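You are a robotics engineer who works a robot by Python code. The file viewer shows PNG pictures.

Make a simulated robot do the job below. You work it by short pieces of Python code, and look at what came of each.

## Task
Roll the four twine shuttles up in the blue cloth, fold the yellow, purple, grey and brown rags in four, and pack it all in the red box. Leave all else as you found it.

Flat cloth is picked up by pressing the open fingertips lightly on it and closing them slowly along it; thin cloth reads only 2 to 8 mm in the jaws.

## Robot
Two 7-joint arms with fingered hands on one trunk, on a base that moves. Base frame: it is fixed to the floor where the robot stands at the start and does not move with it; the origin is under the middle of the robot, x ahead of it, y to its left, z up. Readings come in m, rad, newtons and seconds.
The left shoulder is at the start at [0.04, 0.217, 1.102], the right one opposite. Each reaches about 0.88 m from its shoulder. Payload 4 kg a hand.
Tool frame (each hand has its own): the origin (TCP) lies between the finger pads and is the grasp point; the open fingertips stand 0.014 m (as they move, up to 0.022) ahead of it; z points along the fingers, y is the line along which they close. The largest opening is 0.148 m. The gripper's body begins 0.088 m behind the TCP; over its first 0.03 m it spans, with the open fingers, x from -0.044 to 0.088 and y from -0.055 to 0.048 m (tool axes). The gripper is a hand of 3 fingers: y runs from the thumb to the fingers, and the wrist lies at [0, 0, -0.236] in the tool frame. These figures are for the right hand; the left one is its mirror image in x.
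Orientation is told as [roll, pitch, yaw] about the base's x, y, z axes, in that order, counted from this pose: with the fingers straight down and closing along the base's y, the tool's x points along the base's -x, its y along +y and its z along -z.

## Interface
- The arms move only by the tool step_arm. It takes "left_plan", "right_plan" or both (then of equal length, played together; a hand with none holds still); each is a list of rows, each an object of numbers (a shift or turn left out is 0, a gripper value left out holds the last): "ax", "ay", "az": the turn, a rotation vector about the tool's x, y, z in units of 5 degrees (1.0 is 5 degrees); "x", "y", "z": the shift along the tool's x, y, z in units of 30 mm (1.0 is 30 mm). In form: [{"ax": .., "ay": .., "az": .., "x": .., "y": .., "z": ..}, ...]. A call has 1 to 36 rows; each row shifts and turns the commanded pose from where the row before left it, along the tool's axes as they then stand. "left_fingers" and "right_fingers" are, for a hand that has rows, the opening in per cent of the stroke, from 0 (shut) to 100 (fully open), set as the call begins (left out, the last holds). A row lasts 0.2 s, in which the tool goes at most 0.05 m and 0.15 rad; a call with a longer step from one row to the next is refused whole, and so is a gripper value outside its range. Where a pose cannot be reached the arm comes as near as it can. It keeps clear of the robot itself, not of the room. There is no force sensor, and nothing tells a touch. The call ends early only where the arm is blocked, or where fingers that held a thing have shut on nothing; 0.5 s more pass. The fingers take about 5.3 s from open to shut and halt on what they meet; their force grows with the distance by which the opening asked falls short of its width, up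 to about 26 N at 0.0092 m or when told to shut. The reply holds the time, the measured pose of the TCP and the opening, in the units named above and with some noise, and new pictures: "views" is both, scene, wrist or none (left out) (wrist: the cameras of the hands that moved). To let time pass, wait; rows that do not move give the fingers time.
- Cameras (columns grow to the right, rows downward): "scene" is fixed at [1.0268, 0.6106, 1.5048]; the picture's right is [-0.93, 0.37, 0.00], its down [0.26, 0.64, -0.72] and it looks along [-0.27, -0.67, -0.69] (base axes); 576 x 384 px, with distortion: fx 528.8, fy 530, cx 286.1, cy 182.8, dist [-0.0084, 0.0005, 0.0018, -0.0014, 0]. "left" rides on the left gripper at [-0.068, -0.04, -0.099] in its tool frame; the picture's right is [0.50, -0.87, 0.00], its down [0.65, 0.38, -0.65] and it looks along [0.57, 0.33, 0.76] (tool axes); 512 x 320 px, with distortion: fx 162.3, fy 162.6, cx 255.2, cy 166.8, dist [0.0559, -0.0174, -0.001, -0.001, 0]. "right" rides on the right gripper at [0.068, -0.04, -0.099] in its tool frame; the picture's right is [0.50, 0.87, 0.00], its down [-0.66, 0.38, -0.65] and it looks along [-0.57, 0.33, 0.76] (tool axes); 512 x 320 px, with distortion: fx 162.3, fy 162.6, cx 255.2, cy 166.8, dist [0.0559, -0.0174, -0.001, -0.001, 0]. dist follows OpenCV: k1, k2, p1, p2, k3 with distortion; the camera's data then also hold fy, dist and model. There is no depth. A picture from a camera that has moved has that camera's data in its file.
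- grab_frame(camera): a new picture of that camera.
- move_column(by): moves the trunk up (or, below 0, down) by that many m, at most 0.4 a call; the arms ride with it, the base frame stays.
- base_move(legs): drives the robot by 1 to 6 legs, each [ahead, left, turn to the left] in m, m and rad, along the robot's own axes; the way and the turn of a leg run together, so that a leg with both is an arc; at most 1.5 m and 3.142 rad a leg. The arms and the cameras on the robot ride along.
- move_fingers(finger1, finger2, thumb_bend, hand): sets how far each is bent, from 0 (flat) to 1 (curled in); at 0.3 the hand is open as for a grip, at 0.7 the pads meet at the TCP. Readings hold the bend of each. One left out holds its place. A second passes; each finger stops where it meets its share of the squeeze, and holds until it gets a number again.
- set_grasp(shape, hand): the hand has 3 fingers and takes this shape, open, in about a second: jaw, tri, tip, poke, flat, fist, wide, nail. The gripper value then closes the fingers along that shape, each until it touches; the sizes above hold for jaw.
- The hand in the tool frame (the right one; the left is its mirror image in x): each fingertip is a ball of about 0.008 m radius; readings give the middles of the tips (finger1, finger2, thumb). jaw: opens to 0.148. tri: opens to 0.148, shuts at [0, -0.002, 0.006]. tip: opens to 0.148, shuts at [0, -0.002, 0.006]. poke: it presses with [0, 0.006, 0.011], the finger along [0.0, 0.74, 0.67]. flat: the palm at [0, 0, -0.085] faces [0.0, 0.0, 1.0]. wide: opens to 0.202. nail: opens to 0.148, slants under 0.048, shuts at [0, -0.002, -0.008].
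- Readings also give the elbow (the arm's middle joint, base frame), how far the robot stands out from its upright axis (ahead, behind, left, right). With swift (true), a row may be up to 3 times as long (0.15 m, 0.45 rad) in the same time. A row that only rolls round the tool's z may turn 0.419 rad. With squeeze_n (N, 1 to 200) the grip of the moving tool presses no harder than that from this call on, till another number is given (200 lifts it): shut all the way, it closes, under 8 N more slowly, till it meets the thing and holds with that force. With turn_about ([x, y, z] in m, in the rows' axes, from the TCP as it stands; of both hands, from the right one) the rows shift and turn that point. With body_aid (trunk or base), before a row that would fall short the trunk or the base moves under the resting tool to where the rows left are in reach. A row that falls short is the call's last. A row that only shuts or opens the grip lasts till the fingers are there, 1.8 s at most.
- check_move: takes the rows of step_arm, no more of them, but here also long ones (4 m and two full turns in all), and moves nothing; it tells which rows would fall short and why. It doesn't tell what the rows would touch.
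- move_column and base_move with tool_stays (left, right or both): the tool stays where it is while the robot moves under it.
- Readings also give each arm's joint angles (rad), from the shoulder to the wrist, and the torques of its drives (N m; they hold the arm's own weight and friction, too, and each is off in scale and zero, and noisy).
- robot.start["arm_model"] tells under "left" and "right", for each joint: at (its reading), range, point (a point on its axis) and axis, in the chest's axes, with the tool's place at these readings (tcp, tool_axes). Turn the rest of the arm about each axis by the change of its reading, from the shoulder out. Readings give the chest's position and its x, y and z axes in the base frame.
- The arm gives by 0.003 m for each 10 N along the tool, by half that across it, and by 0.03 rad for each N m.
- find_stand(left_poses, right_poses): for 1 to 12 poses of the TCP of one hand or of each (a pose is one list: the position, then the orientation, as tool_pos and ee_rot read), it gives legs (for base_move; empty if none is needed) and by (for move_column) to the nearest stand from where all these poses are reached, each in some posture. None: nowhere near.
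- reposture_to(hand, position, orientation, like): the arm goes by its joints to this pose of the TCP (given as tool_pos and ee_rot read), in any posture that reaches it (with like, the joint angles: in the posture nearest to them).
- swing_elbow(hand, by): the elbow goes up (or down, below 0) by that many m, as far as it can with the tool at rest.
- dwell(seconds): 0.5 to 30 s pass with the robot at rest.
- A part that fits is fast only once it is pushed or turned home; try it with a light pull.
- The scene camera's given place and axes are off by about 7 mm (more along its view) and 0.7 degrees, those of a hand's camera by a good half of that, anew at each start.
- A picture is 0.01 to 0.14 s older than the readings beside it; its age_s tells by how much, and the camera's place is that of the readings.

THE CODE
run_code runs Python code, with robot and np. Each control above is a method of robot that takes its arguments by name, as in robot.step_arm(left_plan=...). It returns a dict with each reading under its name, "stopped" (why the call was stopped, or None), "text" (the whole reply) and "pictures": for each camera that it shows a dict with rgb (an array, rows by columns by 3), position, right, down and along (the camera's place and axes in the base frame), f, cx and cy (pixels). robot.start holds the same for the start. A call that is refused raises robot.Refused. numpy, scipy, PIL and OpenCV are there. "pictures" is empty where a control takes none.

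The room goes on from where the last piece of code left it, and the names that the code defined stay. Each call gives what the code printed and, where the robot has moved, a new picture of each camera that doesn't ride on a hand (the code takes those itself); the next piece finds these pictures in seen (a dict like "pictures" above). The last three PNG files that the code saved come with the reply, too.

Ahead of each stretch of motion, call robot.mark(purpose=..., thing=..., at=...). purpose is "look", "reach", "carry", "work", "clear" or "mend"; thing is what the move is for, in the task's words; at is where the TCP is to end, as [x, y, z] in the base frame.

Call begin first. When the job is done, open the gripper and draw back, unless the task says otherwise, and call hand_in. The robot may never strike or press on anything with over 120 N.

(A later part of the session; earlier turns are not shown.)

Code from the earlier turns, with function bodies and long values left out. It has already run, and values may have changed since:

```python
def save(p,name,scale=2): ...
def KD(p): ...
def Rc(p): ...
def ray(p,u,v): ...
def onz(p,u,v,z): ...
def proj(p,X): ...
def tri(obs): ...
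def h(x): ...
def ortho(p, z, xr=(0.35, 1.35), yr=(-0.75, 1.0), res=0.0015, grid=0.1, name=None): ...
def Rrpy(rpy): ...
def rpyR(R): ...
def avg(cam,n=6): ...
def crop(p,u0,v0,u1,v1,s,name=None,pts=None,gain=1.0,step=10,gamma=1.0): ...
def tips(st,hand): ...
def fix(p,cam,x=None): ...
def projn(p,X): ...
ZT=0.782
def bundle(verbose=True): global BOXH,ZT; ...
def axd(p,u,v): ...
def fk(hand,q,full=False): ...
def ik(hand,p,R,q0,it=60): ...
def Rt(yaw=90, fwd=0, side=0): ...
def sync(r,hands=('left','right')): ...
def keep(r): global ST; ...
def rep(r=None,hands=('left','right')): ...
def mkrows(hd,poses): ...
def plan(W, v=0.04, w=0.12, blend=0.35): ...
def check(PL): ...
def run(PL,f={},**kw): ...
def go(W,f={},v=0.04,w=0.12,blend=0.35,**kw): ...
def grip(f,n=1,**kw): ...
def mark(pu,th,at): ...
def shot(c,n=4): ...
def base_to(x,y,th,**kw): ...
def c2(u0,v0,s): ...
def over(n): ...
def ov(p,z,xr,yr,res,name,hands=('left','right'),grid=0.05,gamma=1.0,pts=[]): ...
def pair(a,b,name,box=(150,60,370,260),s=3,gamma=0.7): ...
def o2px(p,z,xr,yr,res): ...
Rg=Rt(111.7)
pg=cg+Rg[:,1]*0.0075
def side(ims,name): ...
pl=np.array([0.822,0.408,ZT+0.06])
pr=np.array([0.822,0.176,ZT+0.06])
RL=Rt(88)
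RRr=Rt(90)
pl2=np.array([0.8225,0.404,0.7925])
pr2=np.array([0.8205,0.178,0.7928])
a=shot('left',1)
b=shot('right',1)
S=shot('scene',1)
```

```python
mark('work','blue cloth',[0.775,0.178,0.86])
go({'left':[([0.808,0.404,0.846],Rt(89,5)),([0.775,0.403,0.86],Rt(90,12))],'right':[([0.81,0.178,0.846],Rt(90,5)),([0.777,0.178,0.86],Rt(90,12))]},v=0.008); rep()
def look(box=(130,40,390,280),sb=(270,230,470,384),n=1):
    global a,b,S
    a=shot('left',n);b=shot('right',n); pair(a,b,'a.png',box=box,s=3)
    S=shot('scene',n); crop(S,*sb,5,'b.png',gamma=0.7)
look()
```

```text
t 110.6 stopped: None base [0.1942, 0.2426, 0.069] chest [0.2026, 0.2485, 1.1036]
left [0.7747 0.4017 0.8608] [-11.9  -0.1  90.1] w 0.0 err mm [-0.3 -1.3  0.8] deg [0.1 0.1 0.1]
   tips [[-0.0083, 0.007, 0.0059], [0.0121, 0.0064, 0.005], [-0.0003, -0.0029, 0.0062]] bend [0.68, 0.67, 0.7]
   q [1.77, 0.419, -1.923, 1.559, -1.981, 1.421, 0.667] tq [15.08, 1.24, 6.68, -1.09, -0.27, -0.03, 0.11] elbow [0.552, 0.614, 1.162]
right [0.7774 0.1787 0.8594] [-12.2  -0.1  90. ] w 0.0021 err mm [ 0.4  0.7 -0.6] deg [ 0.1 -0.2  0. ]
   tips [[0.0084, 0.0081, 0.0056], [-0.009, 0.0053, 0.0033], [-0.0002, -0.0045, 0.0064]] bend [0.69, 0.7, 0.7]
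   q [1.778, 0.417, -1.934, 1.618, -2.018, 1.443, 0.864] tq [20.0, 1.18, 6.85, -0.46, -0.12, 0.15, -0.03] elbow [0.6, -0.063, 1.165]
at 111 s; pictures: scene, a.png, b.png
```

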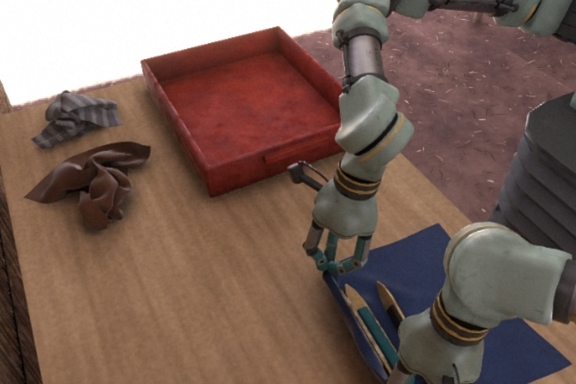

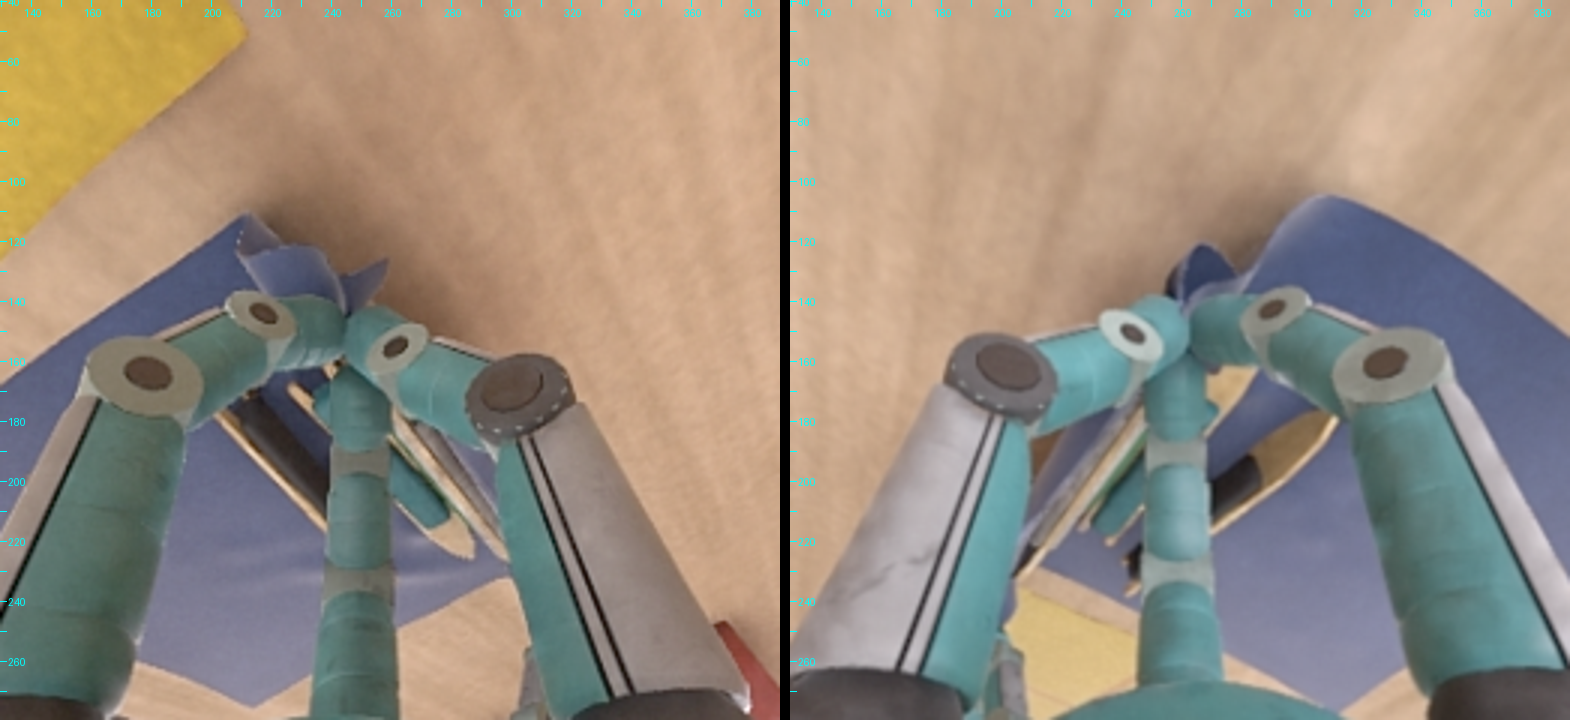

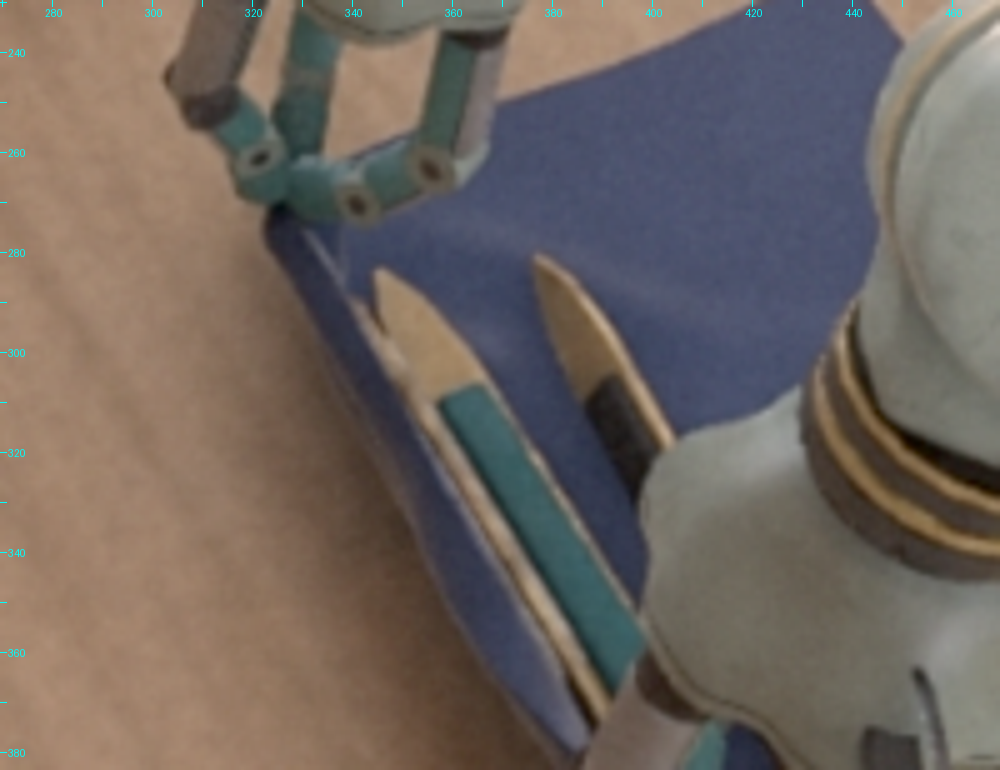

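```python
mark('work','blue cloth',[0.725,0.178,0.878])
go({'left':[([0.724,0.402,0.878],Rt(90,20))],'right':[([0.724,0.178,0.878],Rt(90,20))]},v=0.007); rep()
look()
```

```text
t 112.9 stopped: None base [0.1942, 0.2426, 0.069] chest [0.202, 0.2487, 1.1036]
left [0.7232 0.402  0.8786] [-20.    0.1  90. ] w 0.0 err mm [-0.8  0.   0.6] deg [-0.1  0.   0. ]
   tips [[-0.0083, 0.007, 0.0059], [0.0121, 0.0064, 0.005], [-0.0003, -0.0029, 0.0062]] bend [0.68, 0.67, 0.7]
   q [1.827, 0.529, -1.929, 1.932, -2.206, 1.419, 0.988] tq [13.54, 0.14, 6.91, -1.11, -0.16, 0.02, 0.04] elbow [0.531, 0.649, 1.178]
right [0.7246 0.179  0.8775] [-20.1   0.1  90. ] w 0.0021 err mm [ 0.6  1.  -0.5] deg [-0.1 -0.1  0. ]
   tips [[0.0073, 0.0081, 0.0056], [-0.009, 0.0053, 0.0033], [-0.0002, -0.0045, 0.0064]] bend [0.69, 0.7, 0.7]
   q [1.845, 0.473, -1.948, 1.969, -2.239, 1.482, 1.189] tq [17.72, 0.36, 6.66, 0.15, -0.15, 0.14, -0.04] elbow [0.589, -0.083, 1.185]
at 113 s; pictures: scene, a.png, b.png
```

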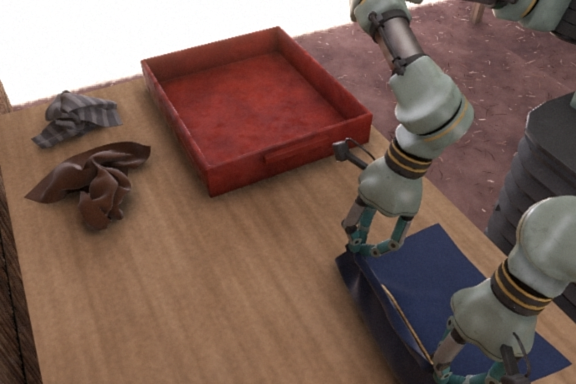

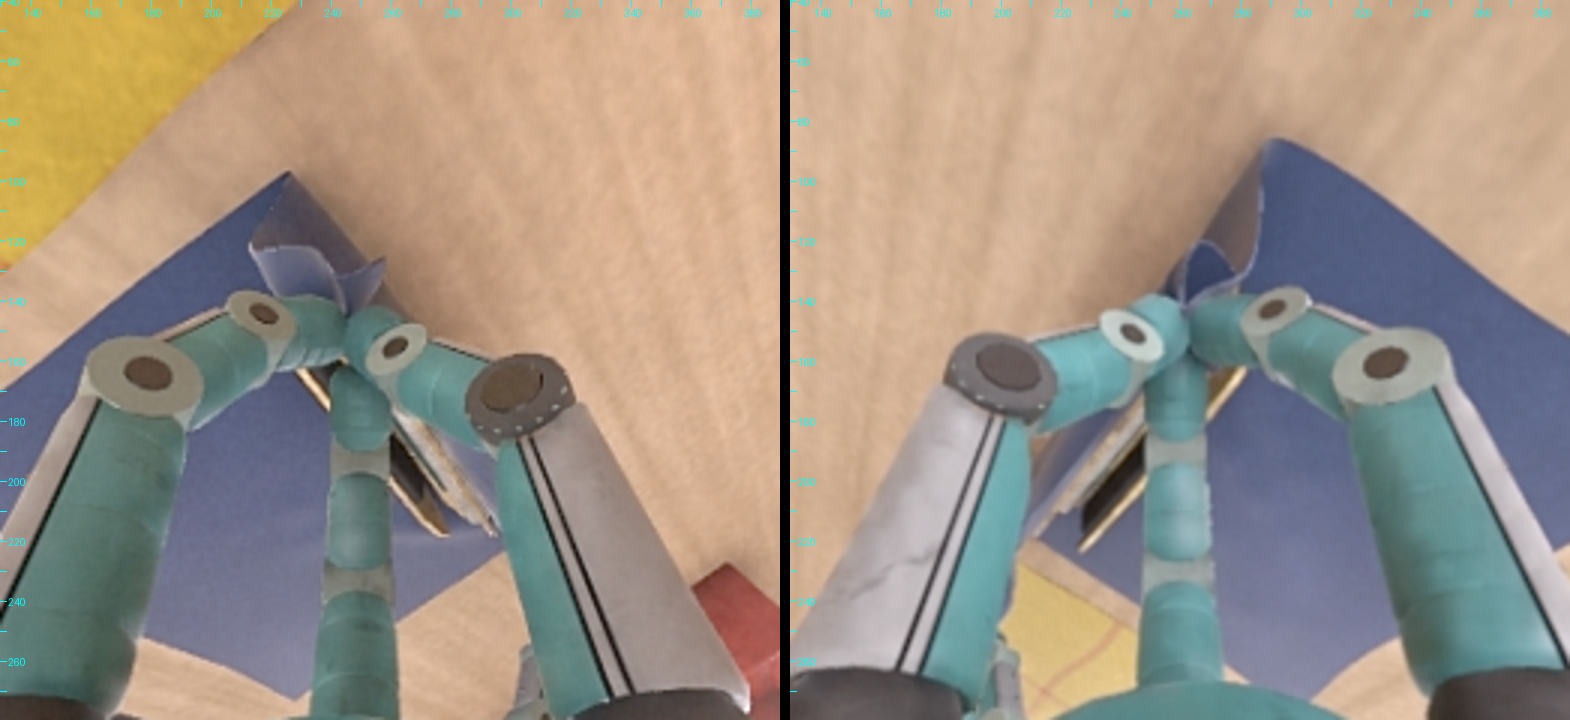

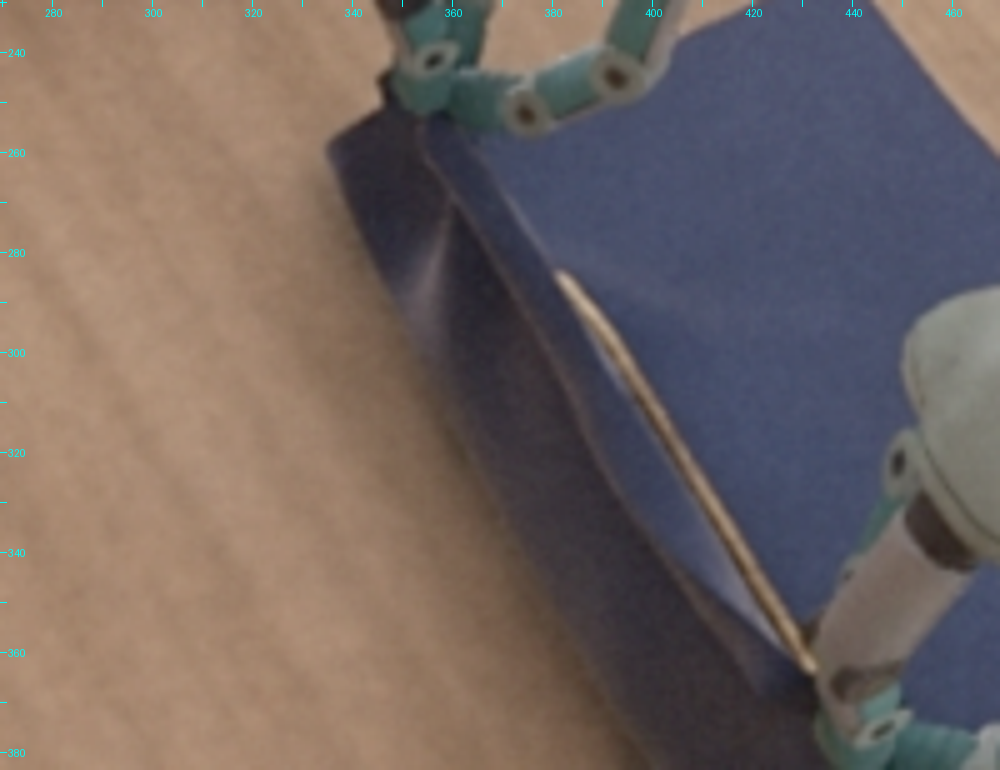

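```python
mark('work','blue cloth',[0.67,0.178,0.865])
go({'left':[([0.695,0.402,0.878],Rt(90,24)),([0.668,0.402,0.866],Rt(90,28))],'right':[([0.695,0.178,0.878],Rt(90,24)),([0.668,0.178,0.866],Rt(90,28))]},v=0.007); rep()
look()
ov(S,ZT+0.015,(0.6,0.82),(0.1,0.45),0.0003,'c.png',gamma=0.6)
```

```text
t 115.3 stopped: None base [0.1942, 0.2426, 0.069] chest [0.2016, 0.2488, 1.104]
left [0.6675 0.4019 0.8664] [-28.1   0.1  89.8] w 0.0 err mm [-0.5 -0.1  0.4] deg [-0.1 -0.1 -0.2]
   tips [[-0.0083, 0.007, 0.0059], [0.0121, 0.0064, 0.005], [-0.0003, -0.0029, 0.0062]] bend [0.68, 0.67, 0.7]
   q [1.826, 0.569, -1.997, 2.262, -2.543, 1.496, 1.316] tq [11.58, 0.29, 6.43, -0.59, -0.37, 0.05, 0.24] elbow [0.523, 0.662, 1.174]
right [0.6682 0.179  0.8654] [-27.8  -0.1  90.1] w 0.0021 err mm [ 0.2  1.  -0.6] deg [0.1 0.2 0.1]
   tips [[0.0073, 0.0081, 0.0056], [-0.009, 0.0053, 0.0033], [-0.0002, -0.0045, 0.0064]] bend [0.69, 0.7, 0.7]
   q [1.854, 0.45, -2.021, 2.272, -2.536, 1.585, 1.527] tq [15.59, 0.08, 5.67, 0.74, -0.24, 0.29, 0.0] elbow [0.592, -0.076, 1.187]
at 115 s; pictures: scene, a.png, b.png, c.png
```

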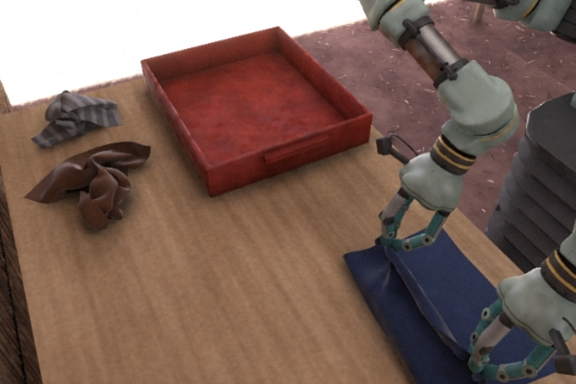

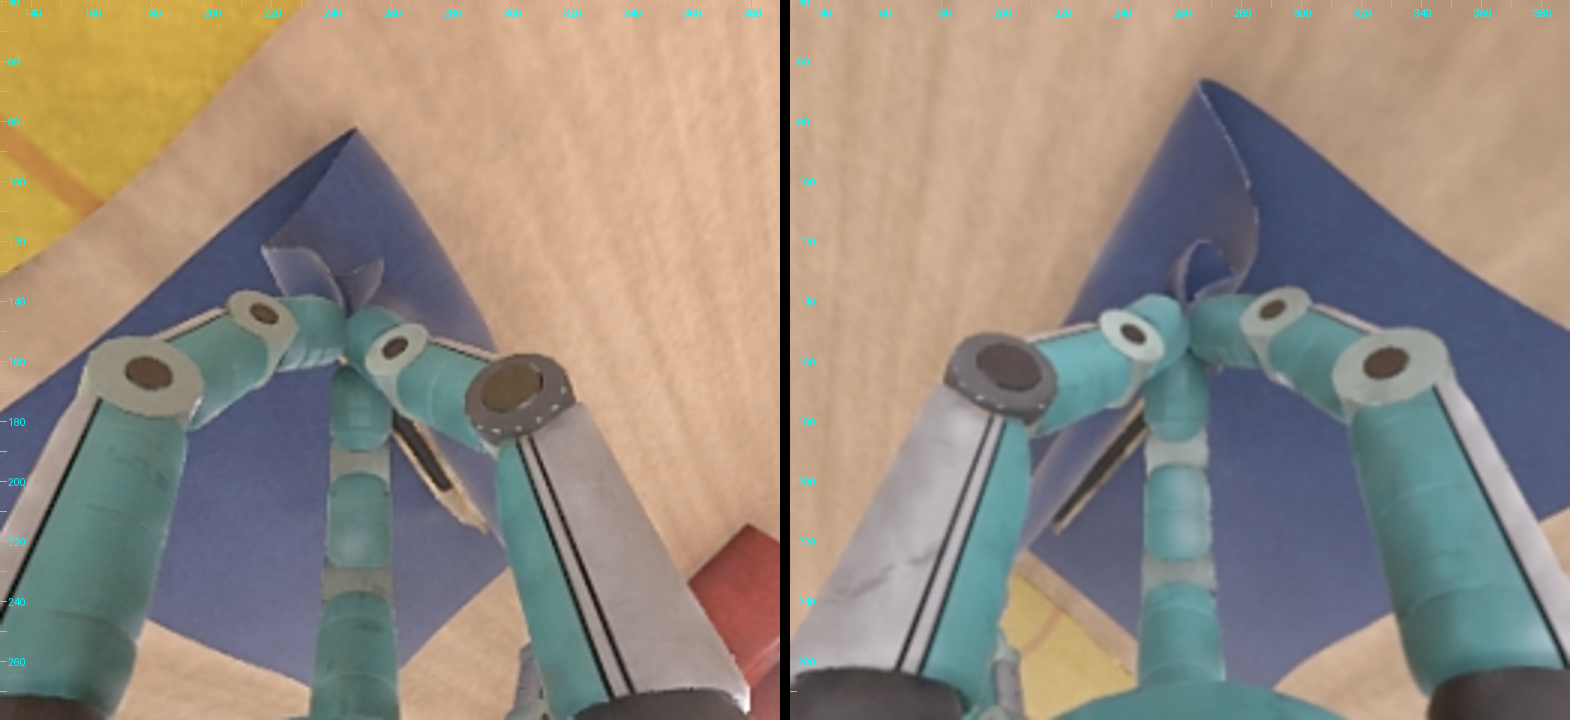

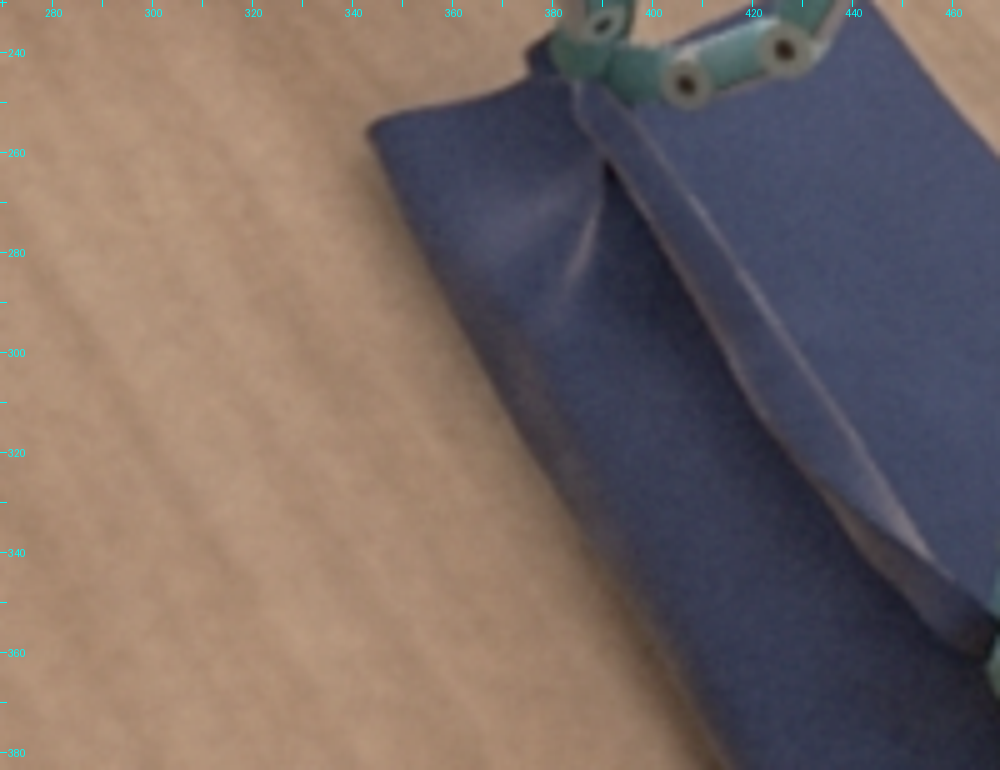

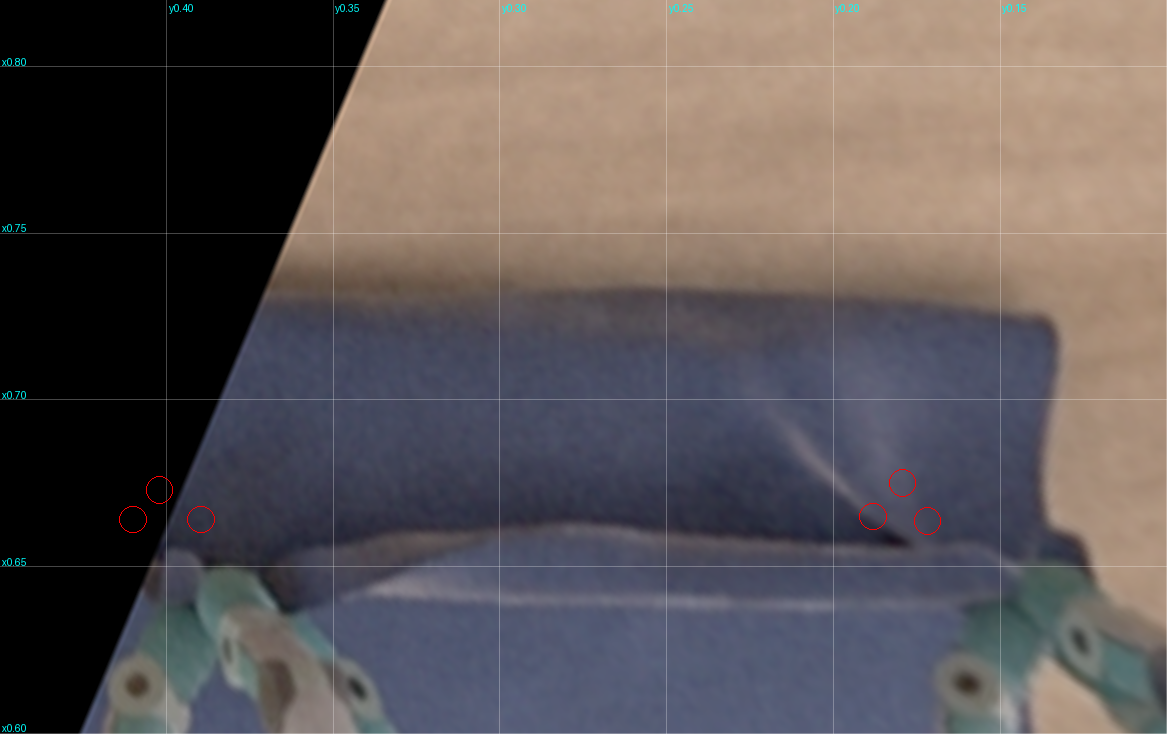

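```python
for z in (0.787,0.795,0.803):
    print(z,onz(a,293,217.3,z),onz(a,261.5,184,z),onz(b,219,217,z),onz(b,247.5,180,z))
pair(a,b,'a.png',box=(200,150,310,240),s=7,gamma=0.6)
print(onz(S,442,225,ZT+.002),onz(S,568,363,ZT+.002))
```

```text
0.787 [0.6727 0.1911 0.787 ] [0.6648 0.3064 0.787 ] [0.669  0.3838 0.787 ] [0.6691 0.2696 0.787 ]
0.795 [0.672  0.2029 0.795 ] [0.6645 0.3134 0.795 ] [0.6685 0.3722 0.795 ] [0.6686 0.2629 0.795 ]
0.803 [0.6714 0.2147 0.803 ] [0.6642 0.3203 0.803 ] [0.668  0.3606 0.803 ] [0.6682 0.2562 0.803 ]
[0.5224 0.1335 0.7814] [0.5054 0.426  0.7814]
at 115 s; pictures: a.png
```

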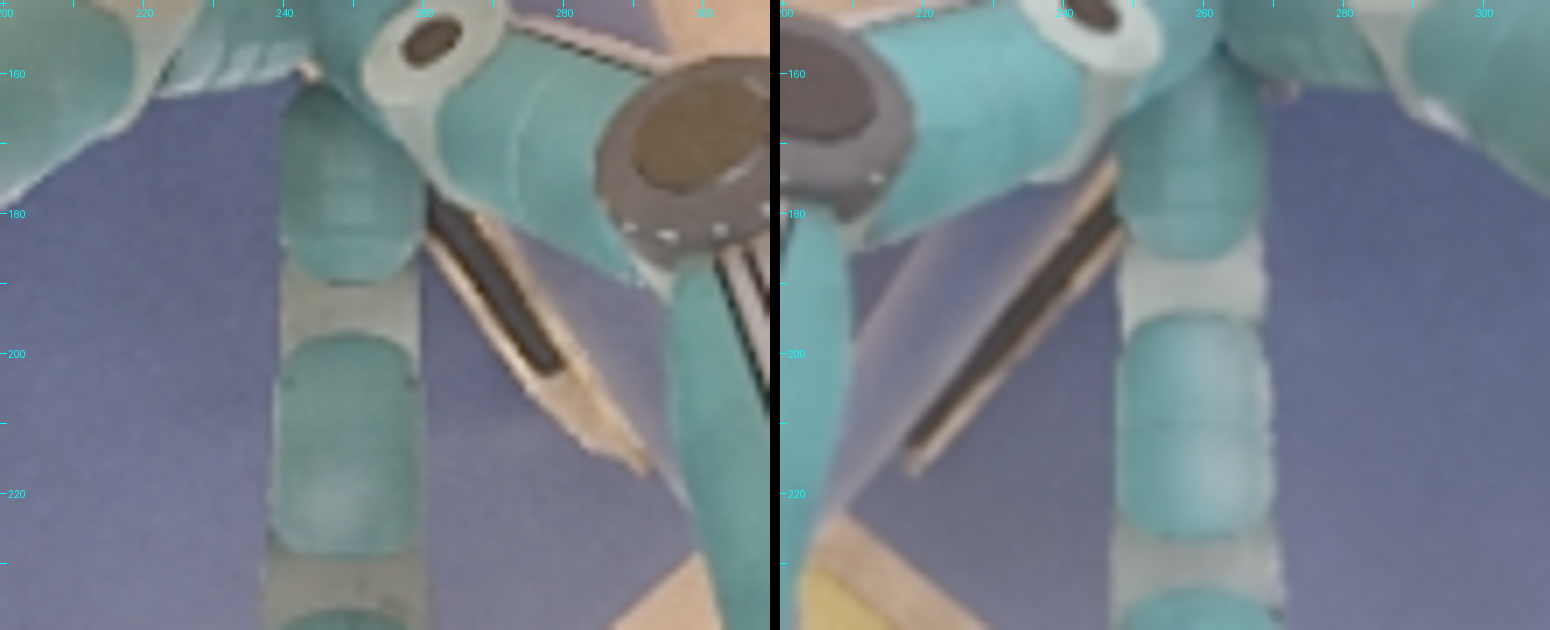

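```python
mark('work','blue cloth',[0.65,0.178,0.806])
go({'left':[([0.653,0.402,0.845],Rt(90,26)),([0.646,0.402,0.822],Rt(90,22)),([0.648,0.402,0.805],Rt(90,18))],'right':[([0.653,0.178,0.845],Rt(90,26)),([0.646,0.178,0.822],Rt(90,22)),([0.648,0.178,0.806],Rt(90,18))]},v=0.008)
a=shot('left',1);b=shot('right',1); pair(a,b,'c.png',box=(130,40,390,280),s=3)
mark('clear','blue cloth',[0.62,0.178,0.85])
grip({'left':14,'right':14}); rep()
look()
```

```text
t 119.8 stopped: None base [0.1942, 0.2426, 0.069] chest [0.2017, 0.2487, 1.1043]
left [0.6473 0.4025 0.8059] [-17.9   0.   90.1] w 0.0196 err mm [-0.7  0.5  0.9] deg [-0.   0.1  0.1]
   tips [[-0.0138, 0.0083, 0.0047], [0.0132, 0.0079, 0.0055], [-0.0003, -0.017, 0.0061]] bend [0.66, 0.67, 0.65]
   q [1.717, 0.55, -2.026, 2.168, -2.428, 1.419, 1.262] tq [12.09, -0.2, 6.48, 0.15, -0.25, -0.14, 0.09] elbow [0.533, 0.657, 1.14]
right [0.6478 0.1781 0.8049] [-18.   0.  90.] w 0.022 err mm [-0.2  0.1 -1.1] deg [-0.  0.  0.]
   tips [[0.0166, 0.0098, 0.0066], [-0.0161, 0.0104, 0.0059], [0.0005, -0.0181, 0.0059]] bend [0.64, 0.64, 0.64]
   q [1.716, 0.457, -2.025, 2.19, -2.459, 1.508, 1.47] tq [16.58, -0.12, 6.44, 1.48, -0.15, -0.01, -0.04] elbow [0.599, -0.078, 1.141]
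at 120 s; pictures: scene, c.png, a.png, b.png
```

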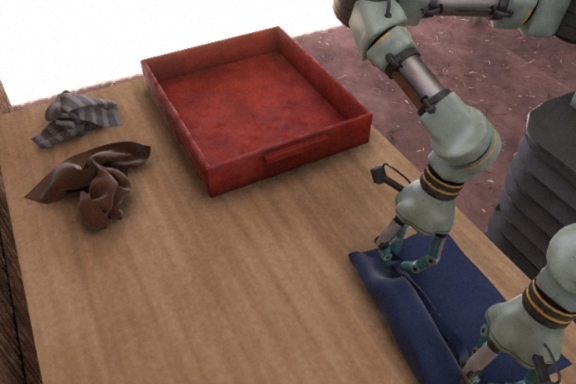

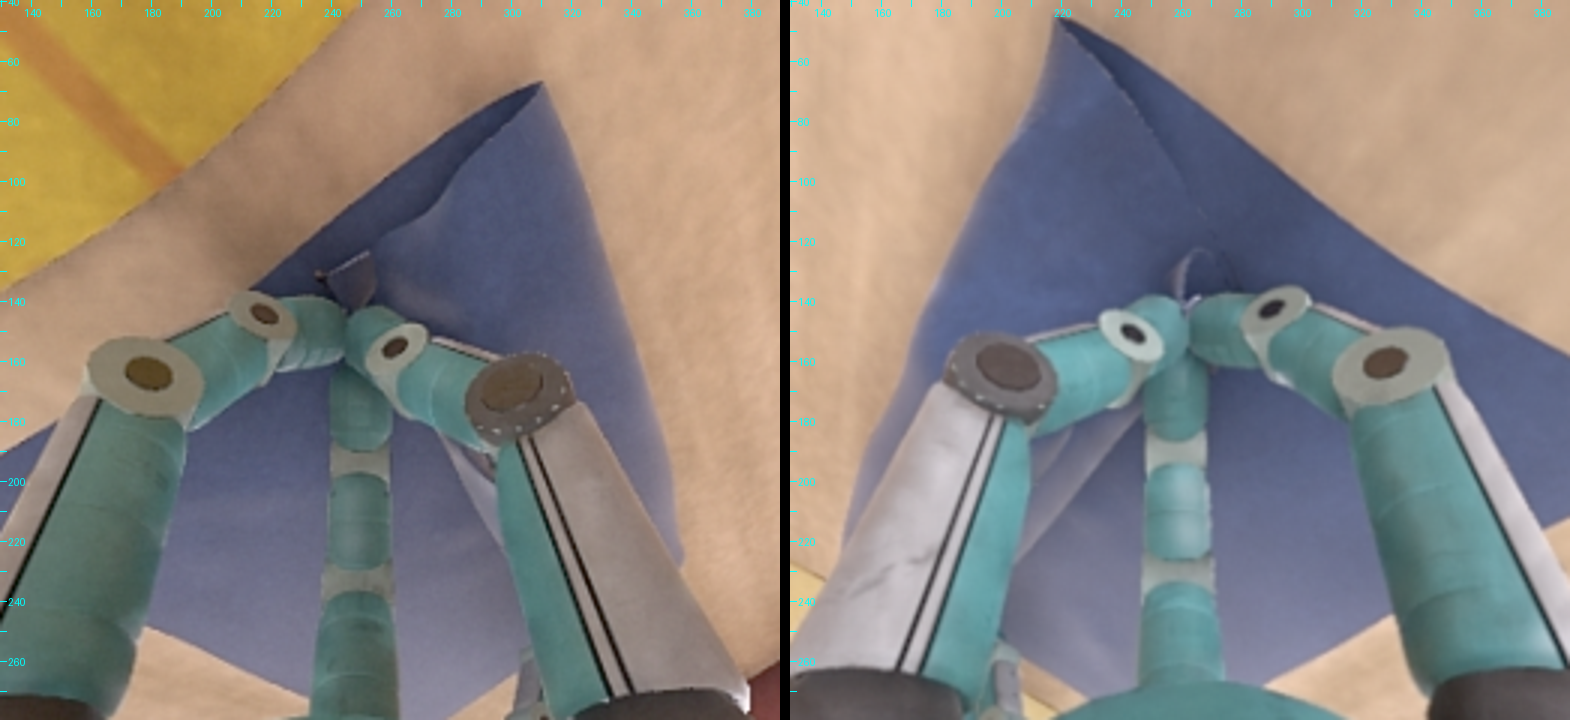

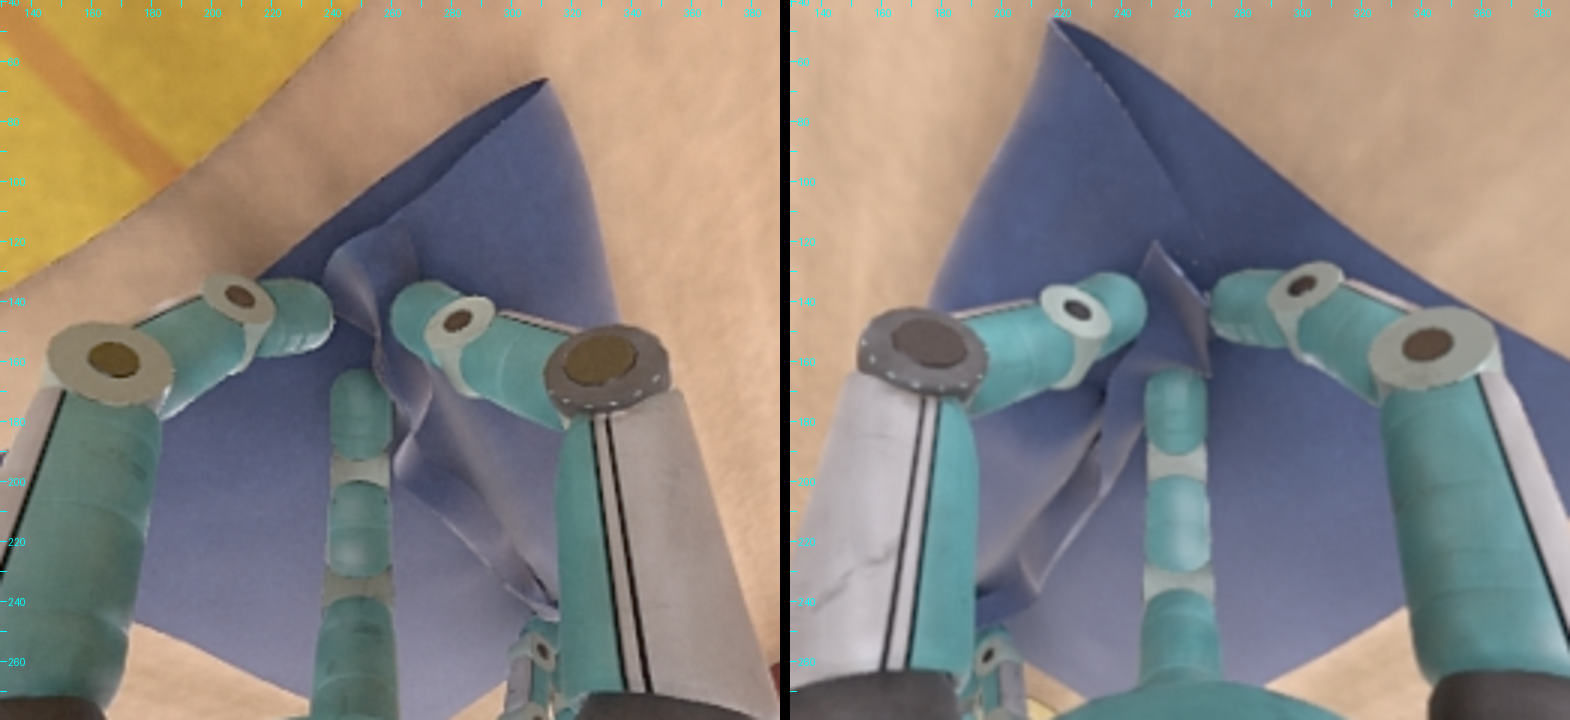

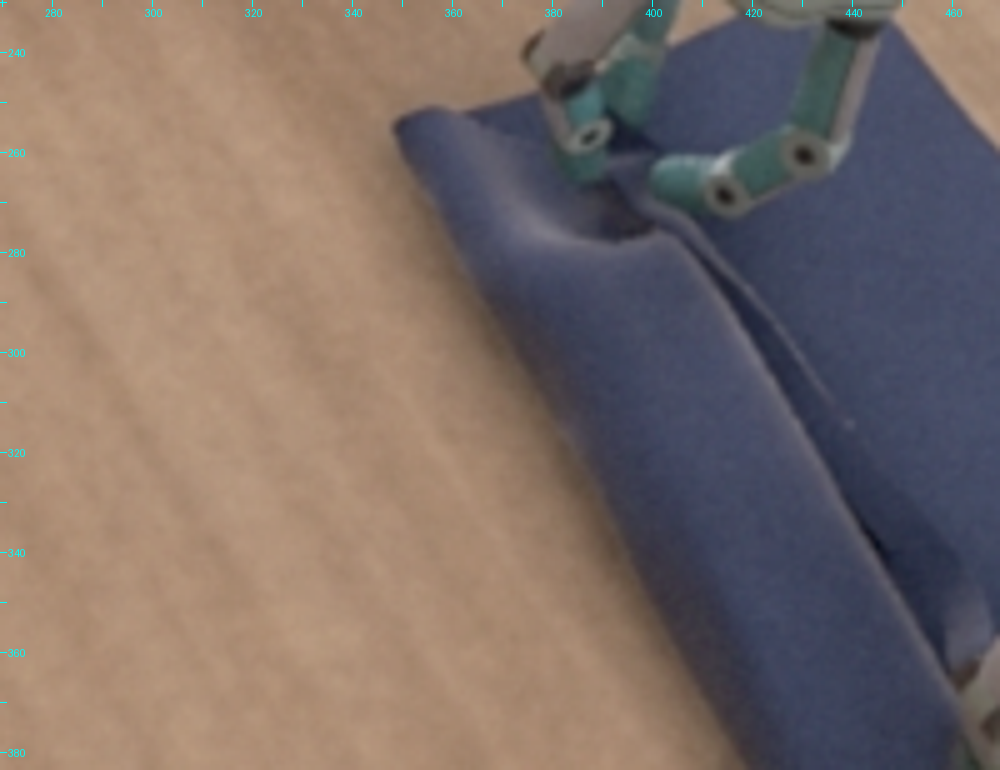

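```python
pl=np.array([0.516,0.383,ZT+0.06]); pr=np.array([0.526,0.178,ZT+0.06]); RL=Rt(94);RRr=Rt(92)
PL=plan({'left':[([0.625,0.402,0.809],Rt(90,15)),([0.59,0.398,0.845],Rt(91,8)),(pl,RL)],'right':[([0.625,0.178,0.81],Rt(90,15)),([0.59,0.178,0.845],Rt(91,8)),(pr,RRr)]},v=[0.01,0.02,0.03]); r=check(PL)
check(plan({'left':[(pl,RL),(pl-[0.005,0,0.047],RL)],'right':[(pr,RRr),(pr-[0.005,0,0.047],RRr)]}))
```

```text
8 rows: every row is in reach
left fingertips at the last pose, as now bent (base frame): [[0.506, 0.398, 0.834], [0.508, 0.367, 0.835], [0.534, 0.384, 0.834]]
right fingertips at the last pose, as now bent (base frame): [[0.517, 0.162, 0.833], [0.516, 0.194, 0.833], [0.544, 0.179, 0.833]]
5 rows: every row is in reach
left fingertips at the last pose, as now bent (base frame): [[0.5, 0.398, 0.787], [0.503, 0.367, 0.788], [0.528, 0.384, 0.787]]
right fingertips at the last pose, as now bent (base frame): [[0.512, 0.163, 0.785], [0.511, 0.195, 0.786], [0.539, 0.179, 0.786]]
at 120 s; pictures: scene
```

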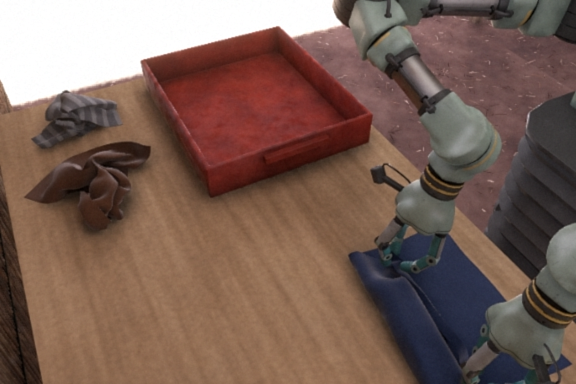

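```python
mark('reach','blue cloth',pr)
run(PL,{'left':27,'right':27}); rep()
a=shot('left',2);b=shot('right',2);S=shot('scene',3)
ov(a,ZT+0.002,(0.44,0.76),(0.08,0.5),0.0004,'a.png',gamma=0.6);ov(b,ZT+0.002,(0.44,0.76),(0.08,0.5),0.0004,'b.png',gamma=0.6)
crop(S,330,200,576,384,5,'c.png',gamma=0.6)
```

```text
t 122.6 stopped: None base [0.1942, 0.2426, 0.069] chest [0.2014, 0.2487, 1.1031]
left [0.5155 0.3829 0.8404] [-0.2 -0.2 94.2] w 0.0385 err mm [-0.5 -0.1  1. ] deg [ 0.2 -0.2  0.2]
   tips [[-0.0241, 0.0134, 0.0054], [0.024, 0.0143, 0.0062], [-0.0006, -0.0281, 0.006]] bend [0.59, 0.59, 0.6]
   q [1.756, 0.529, -1.897, 2.393, -2.094, 1.55, 1.396] tq [10.34, 0.37, 6.04, -0.55, 0.05, -0.09, 0.07] elbow [0.535, 0.649, 1.155]
right [0.5262 0.1778 0.8387] [-0.2 -0.2 91.7] w 0.0403 err mm [ 0.2 -0.2 -0.7] deg [ 0.2 -0.2 -0.3]
   tips [[0.0238, 0.0138, 0.0057], [-0.0241, 0.0132, 0.0054], [0.0005, -0.0272, 0.0062]] bend [0.59, 0.59, 0.59]
   q [1.737, 0.473, -1.876, 2.382, -2.101, 1.555, 1.48] tq [14.63, 0.68, 6.12, 0.87, 0.2, 0.02, -0.05] elbow [0.596, -0.082, 1.151]
at 123 s; pictures: scene, a.png, b.png, c.png
```

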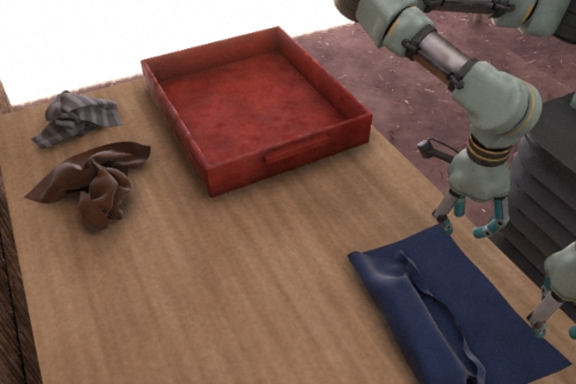

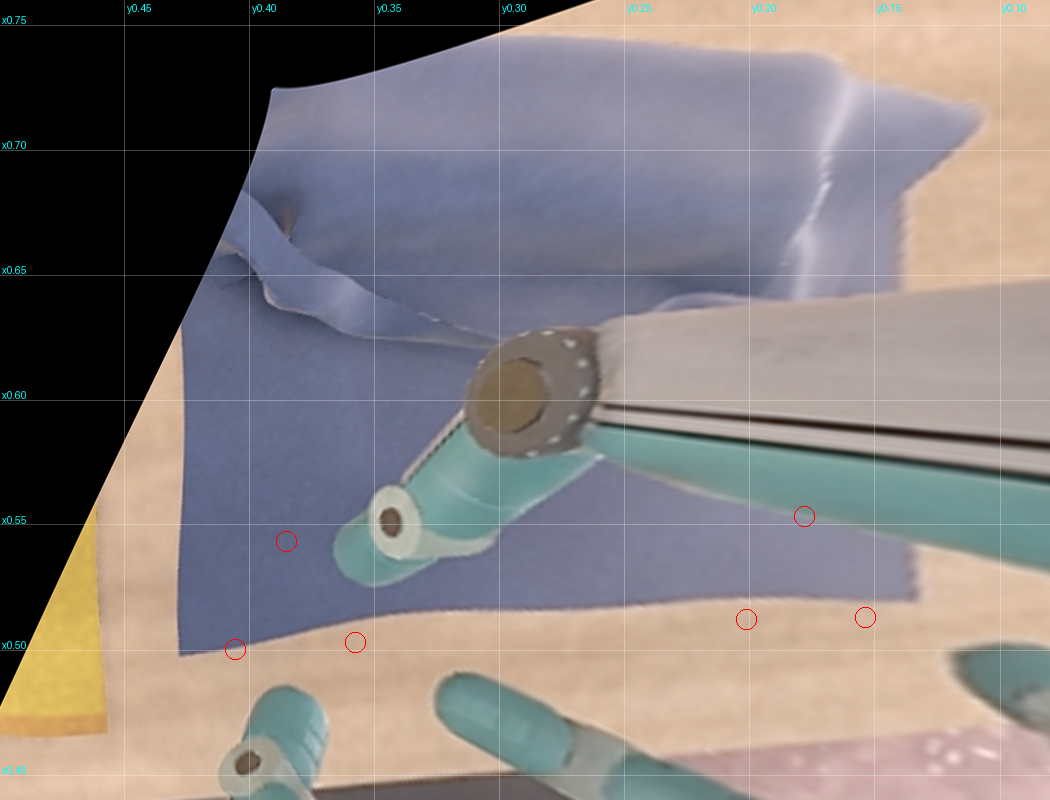

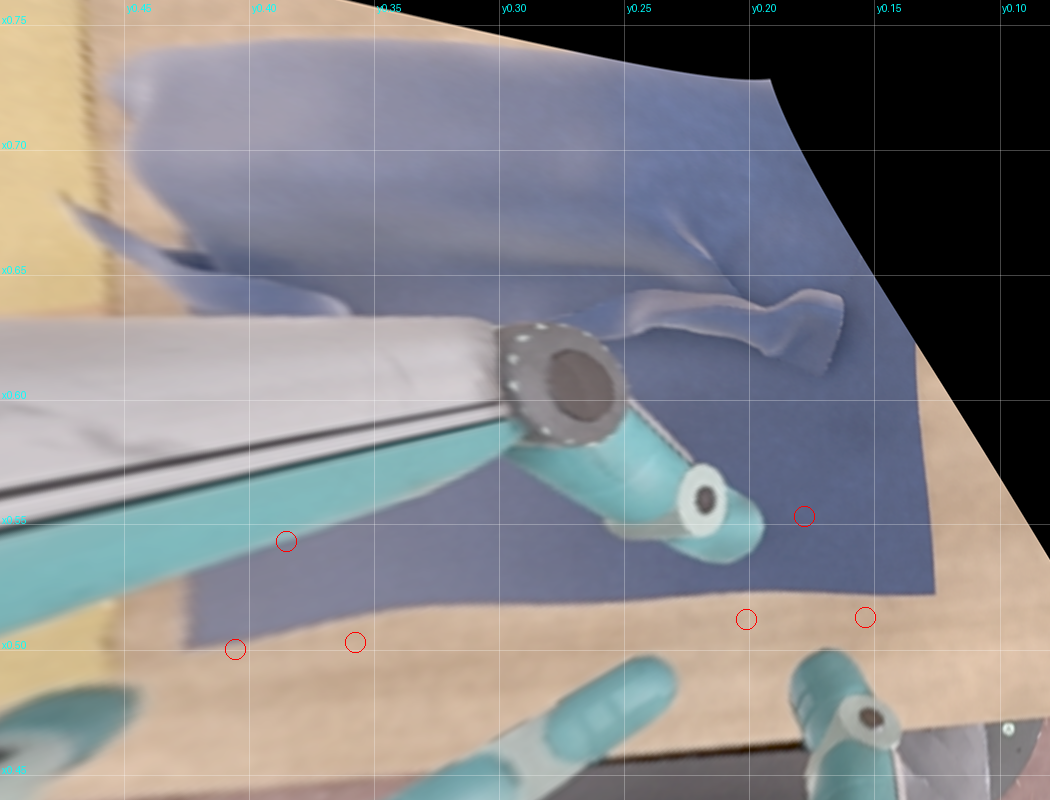

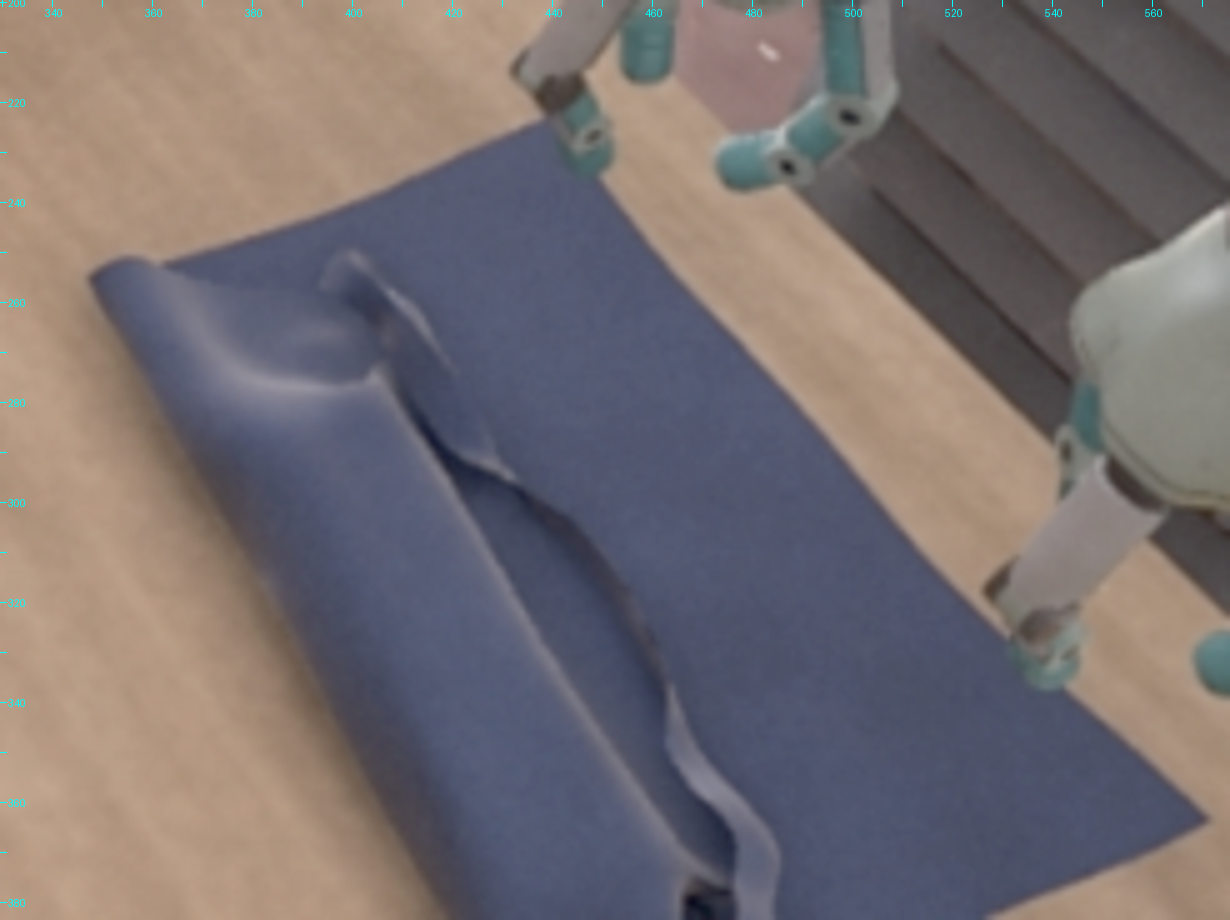

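```python
RL=Rt(99);RRr=Rt(91)
pl2=np.array([0.513,0.378,0.7925]); pr2=np.array([0.526,0.182,0.7932])
mark('reach','blue cloth',pr2)
go({'left':[(pl2+[0,0,0.008],RL),(pl2,RL)],'right':[(pr2+[0,0,0.008],RRr),(pr2,RRr)]},v=[0.02,0.004]); rep()
mark('work','blue cloth',pr2+[0.02,0,0.04])
go({'left':[(pl2+[0.012,0.002,0],RL)],'right':[(pr2+[0.012,0,0],RRr)]},{'left':0,'right':0},v=0.0016,squeeze_n=15); grip({'left':0,'right':0}); rep()
go({'left':[(pl2+[0.014,0.001,0.012],RL),(pl2+[0.025,0.0,0.045],Rt(96))],'right':[(pr2+[0.014,0,0.012],RRr),(pr2+[0.022,0.001,0.045],RRr)]},v=[0.007,0.012]); rep()
look(sb=(340,180,576,384))
```

```text
t 124.0 stopped: None base [0.1942, 0.2426, 0.069] chest [0.2004, 0.2484, 1.1033]
left [0.5125 0.3776 0.7953] [-0.1 -0.1 99.2] w 0.0392 err mm [-0.5 -0.4  2.8] deg [ 0.1 -0.1  0.2]
   tips [[-0.0241, 0.0134, 0.0054], [0.024, 0.0143, 0.0062], [-0.0006, -0.0281, 0.006]] bend [0.59, 0.59, 0.59]
   q [1.641, 0.501, -1.948, 2.367, -2.234, 1.538, 1.524] tq [9.93, 0.36, 4.98, 0.69, -0.08, -0.06, 0.06] elbow [0.543, 0.641, 1.116]
right [0.5265 0.182  0.7948] [-0.1 -0.1 90.8] w 0.0413 err mm [0.5 0.  1.6] deg [ 0.1 -0.1 -0.2]
   tips [[0.0247, 0.0145, 0.0063], [-0.0241, 0.0132, 0.0054], [0.0005, -0.0272, 0.0062]] bend [0.59, 0.59, 0.59]
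   q [1.639, 0.447, -1.941, 2.342, -2.224, 1.529, 1.524] tq [13.5, -0.34, 4.57, 1.35, 0.05, -0.22, -0.01] elbow [0.602, -0.073, 1.116]
t 126.8 stopped: None base [0.1942, 0.2426, 0.069] chest [0.2, 0.2486, 1.1032]
left [0.5237 0.3796 0.7963] [ 0.  -0.1 99.1] w 0.0 err mm [-1.3 -0.4  3.8] deg [0.1 0.  0.1]
   tips [[-0.006, 0.0053, 0.0068], [0.0082, 0.0051, 0.0072], [0.0003, -0.0085, 0.0065]] bend [0.69, 0.69, 0.7]
   q [1.648, 0.511, -1.944, 2.328, -2.208, 1.527, 1.475] tq [9.24, 0.43, 3.76, 0.21, -0.27, 0.02, 0.18] elbow [0.542, 0.644, 1.118]
right [0.5386 0.1833 0.7958] [-0.2 -0.3 90.9] w 0.0 err mm [0.6 1.3 2.6] deg [ 0.3 -0.2 -0.1]
   tips [[0.0041, 0.0039, 0.007], [-0.0058, 0.0052, 0.0071], [0.0, -0.009, 0.006]] bend [0.7, 0.7, 0.7]
   q [1.644, 0.456, -1.937, 2.304, -2.201, 1.518, 1.477] tq [12.28, 0.89, 3.43, 1.15, -0.04, 0.31, -0.02] elbow [0.601, -0.076, 1.118]
t 128.4 stopped: None base [0.1942, 0.2426, 0.069] chest [0.2014, 0.2486, 1.1045]
left [0.5372 0.3778 0.8387] [ 0.1 -0.1 96.2] w 0.0 err mm [-0.8 -0.2  1.2] deg [0.1 0.1 0.2]
   tips [[-0.006, 0.0053, 0.0068], [0.0082, 0.0051, 0.0072], [0.0003, -0.0085, 0.0065]] bend [0.7, 0.69, 0.7]
   q [1.738, 0.518, -1.883, 2.306, -2.075, 1.557, 1.349] tq [11.94, 0.46, 6.83, -0.25, 0.09, 0.04, 0.02] elbow [0.538, 0.646, 1.151]
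right [0.5481 0.1836 0.8375] [ 0.  -0.2 90.8] w 0.0 err mm [ 0.1  0.6 -0.7] deg [ 0.2  0.  -0.2]
   tips [[0.0041, 0.0039, 0.007], [-0.0058, 0.0052, 0.0071], [0.0, -0.009, 0.006]] bend [0.7, 0.7, 0.7]
   q [1.738, 0.469, -1.885, 2.299, -2.073, 1.539, 1.417] tq [16.12, -0.15, 6.44, 0.76, 0.2, 0.16, -0.09] elbow [0.596, -0.081, 1.152]
at 128 s; pictures: scene, a.png, b.png
```

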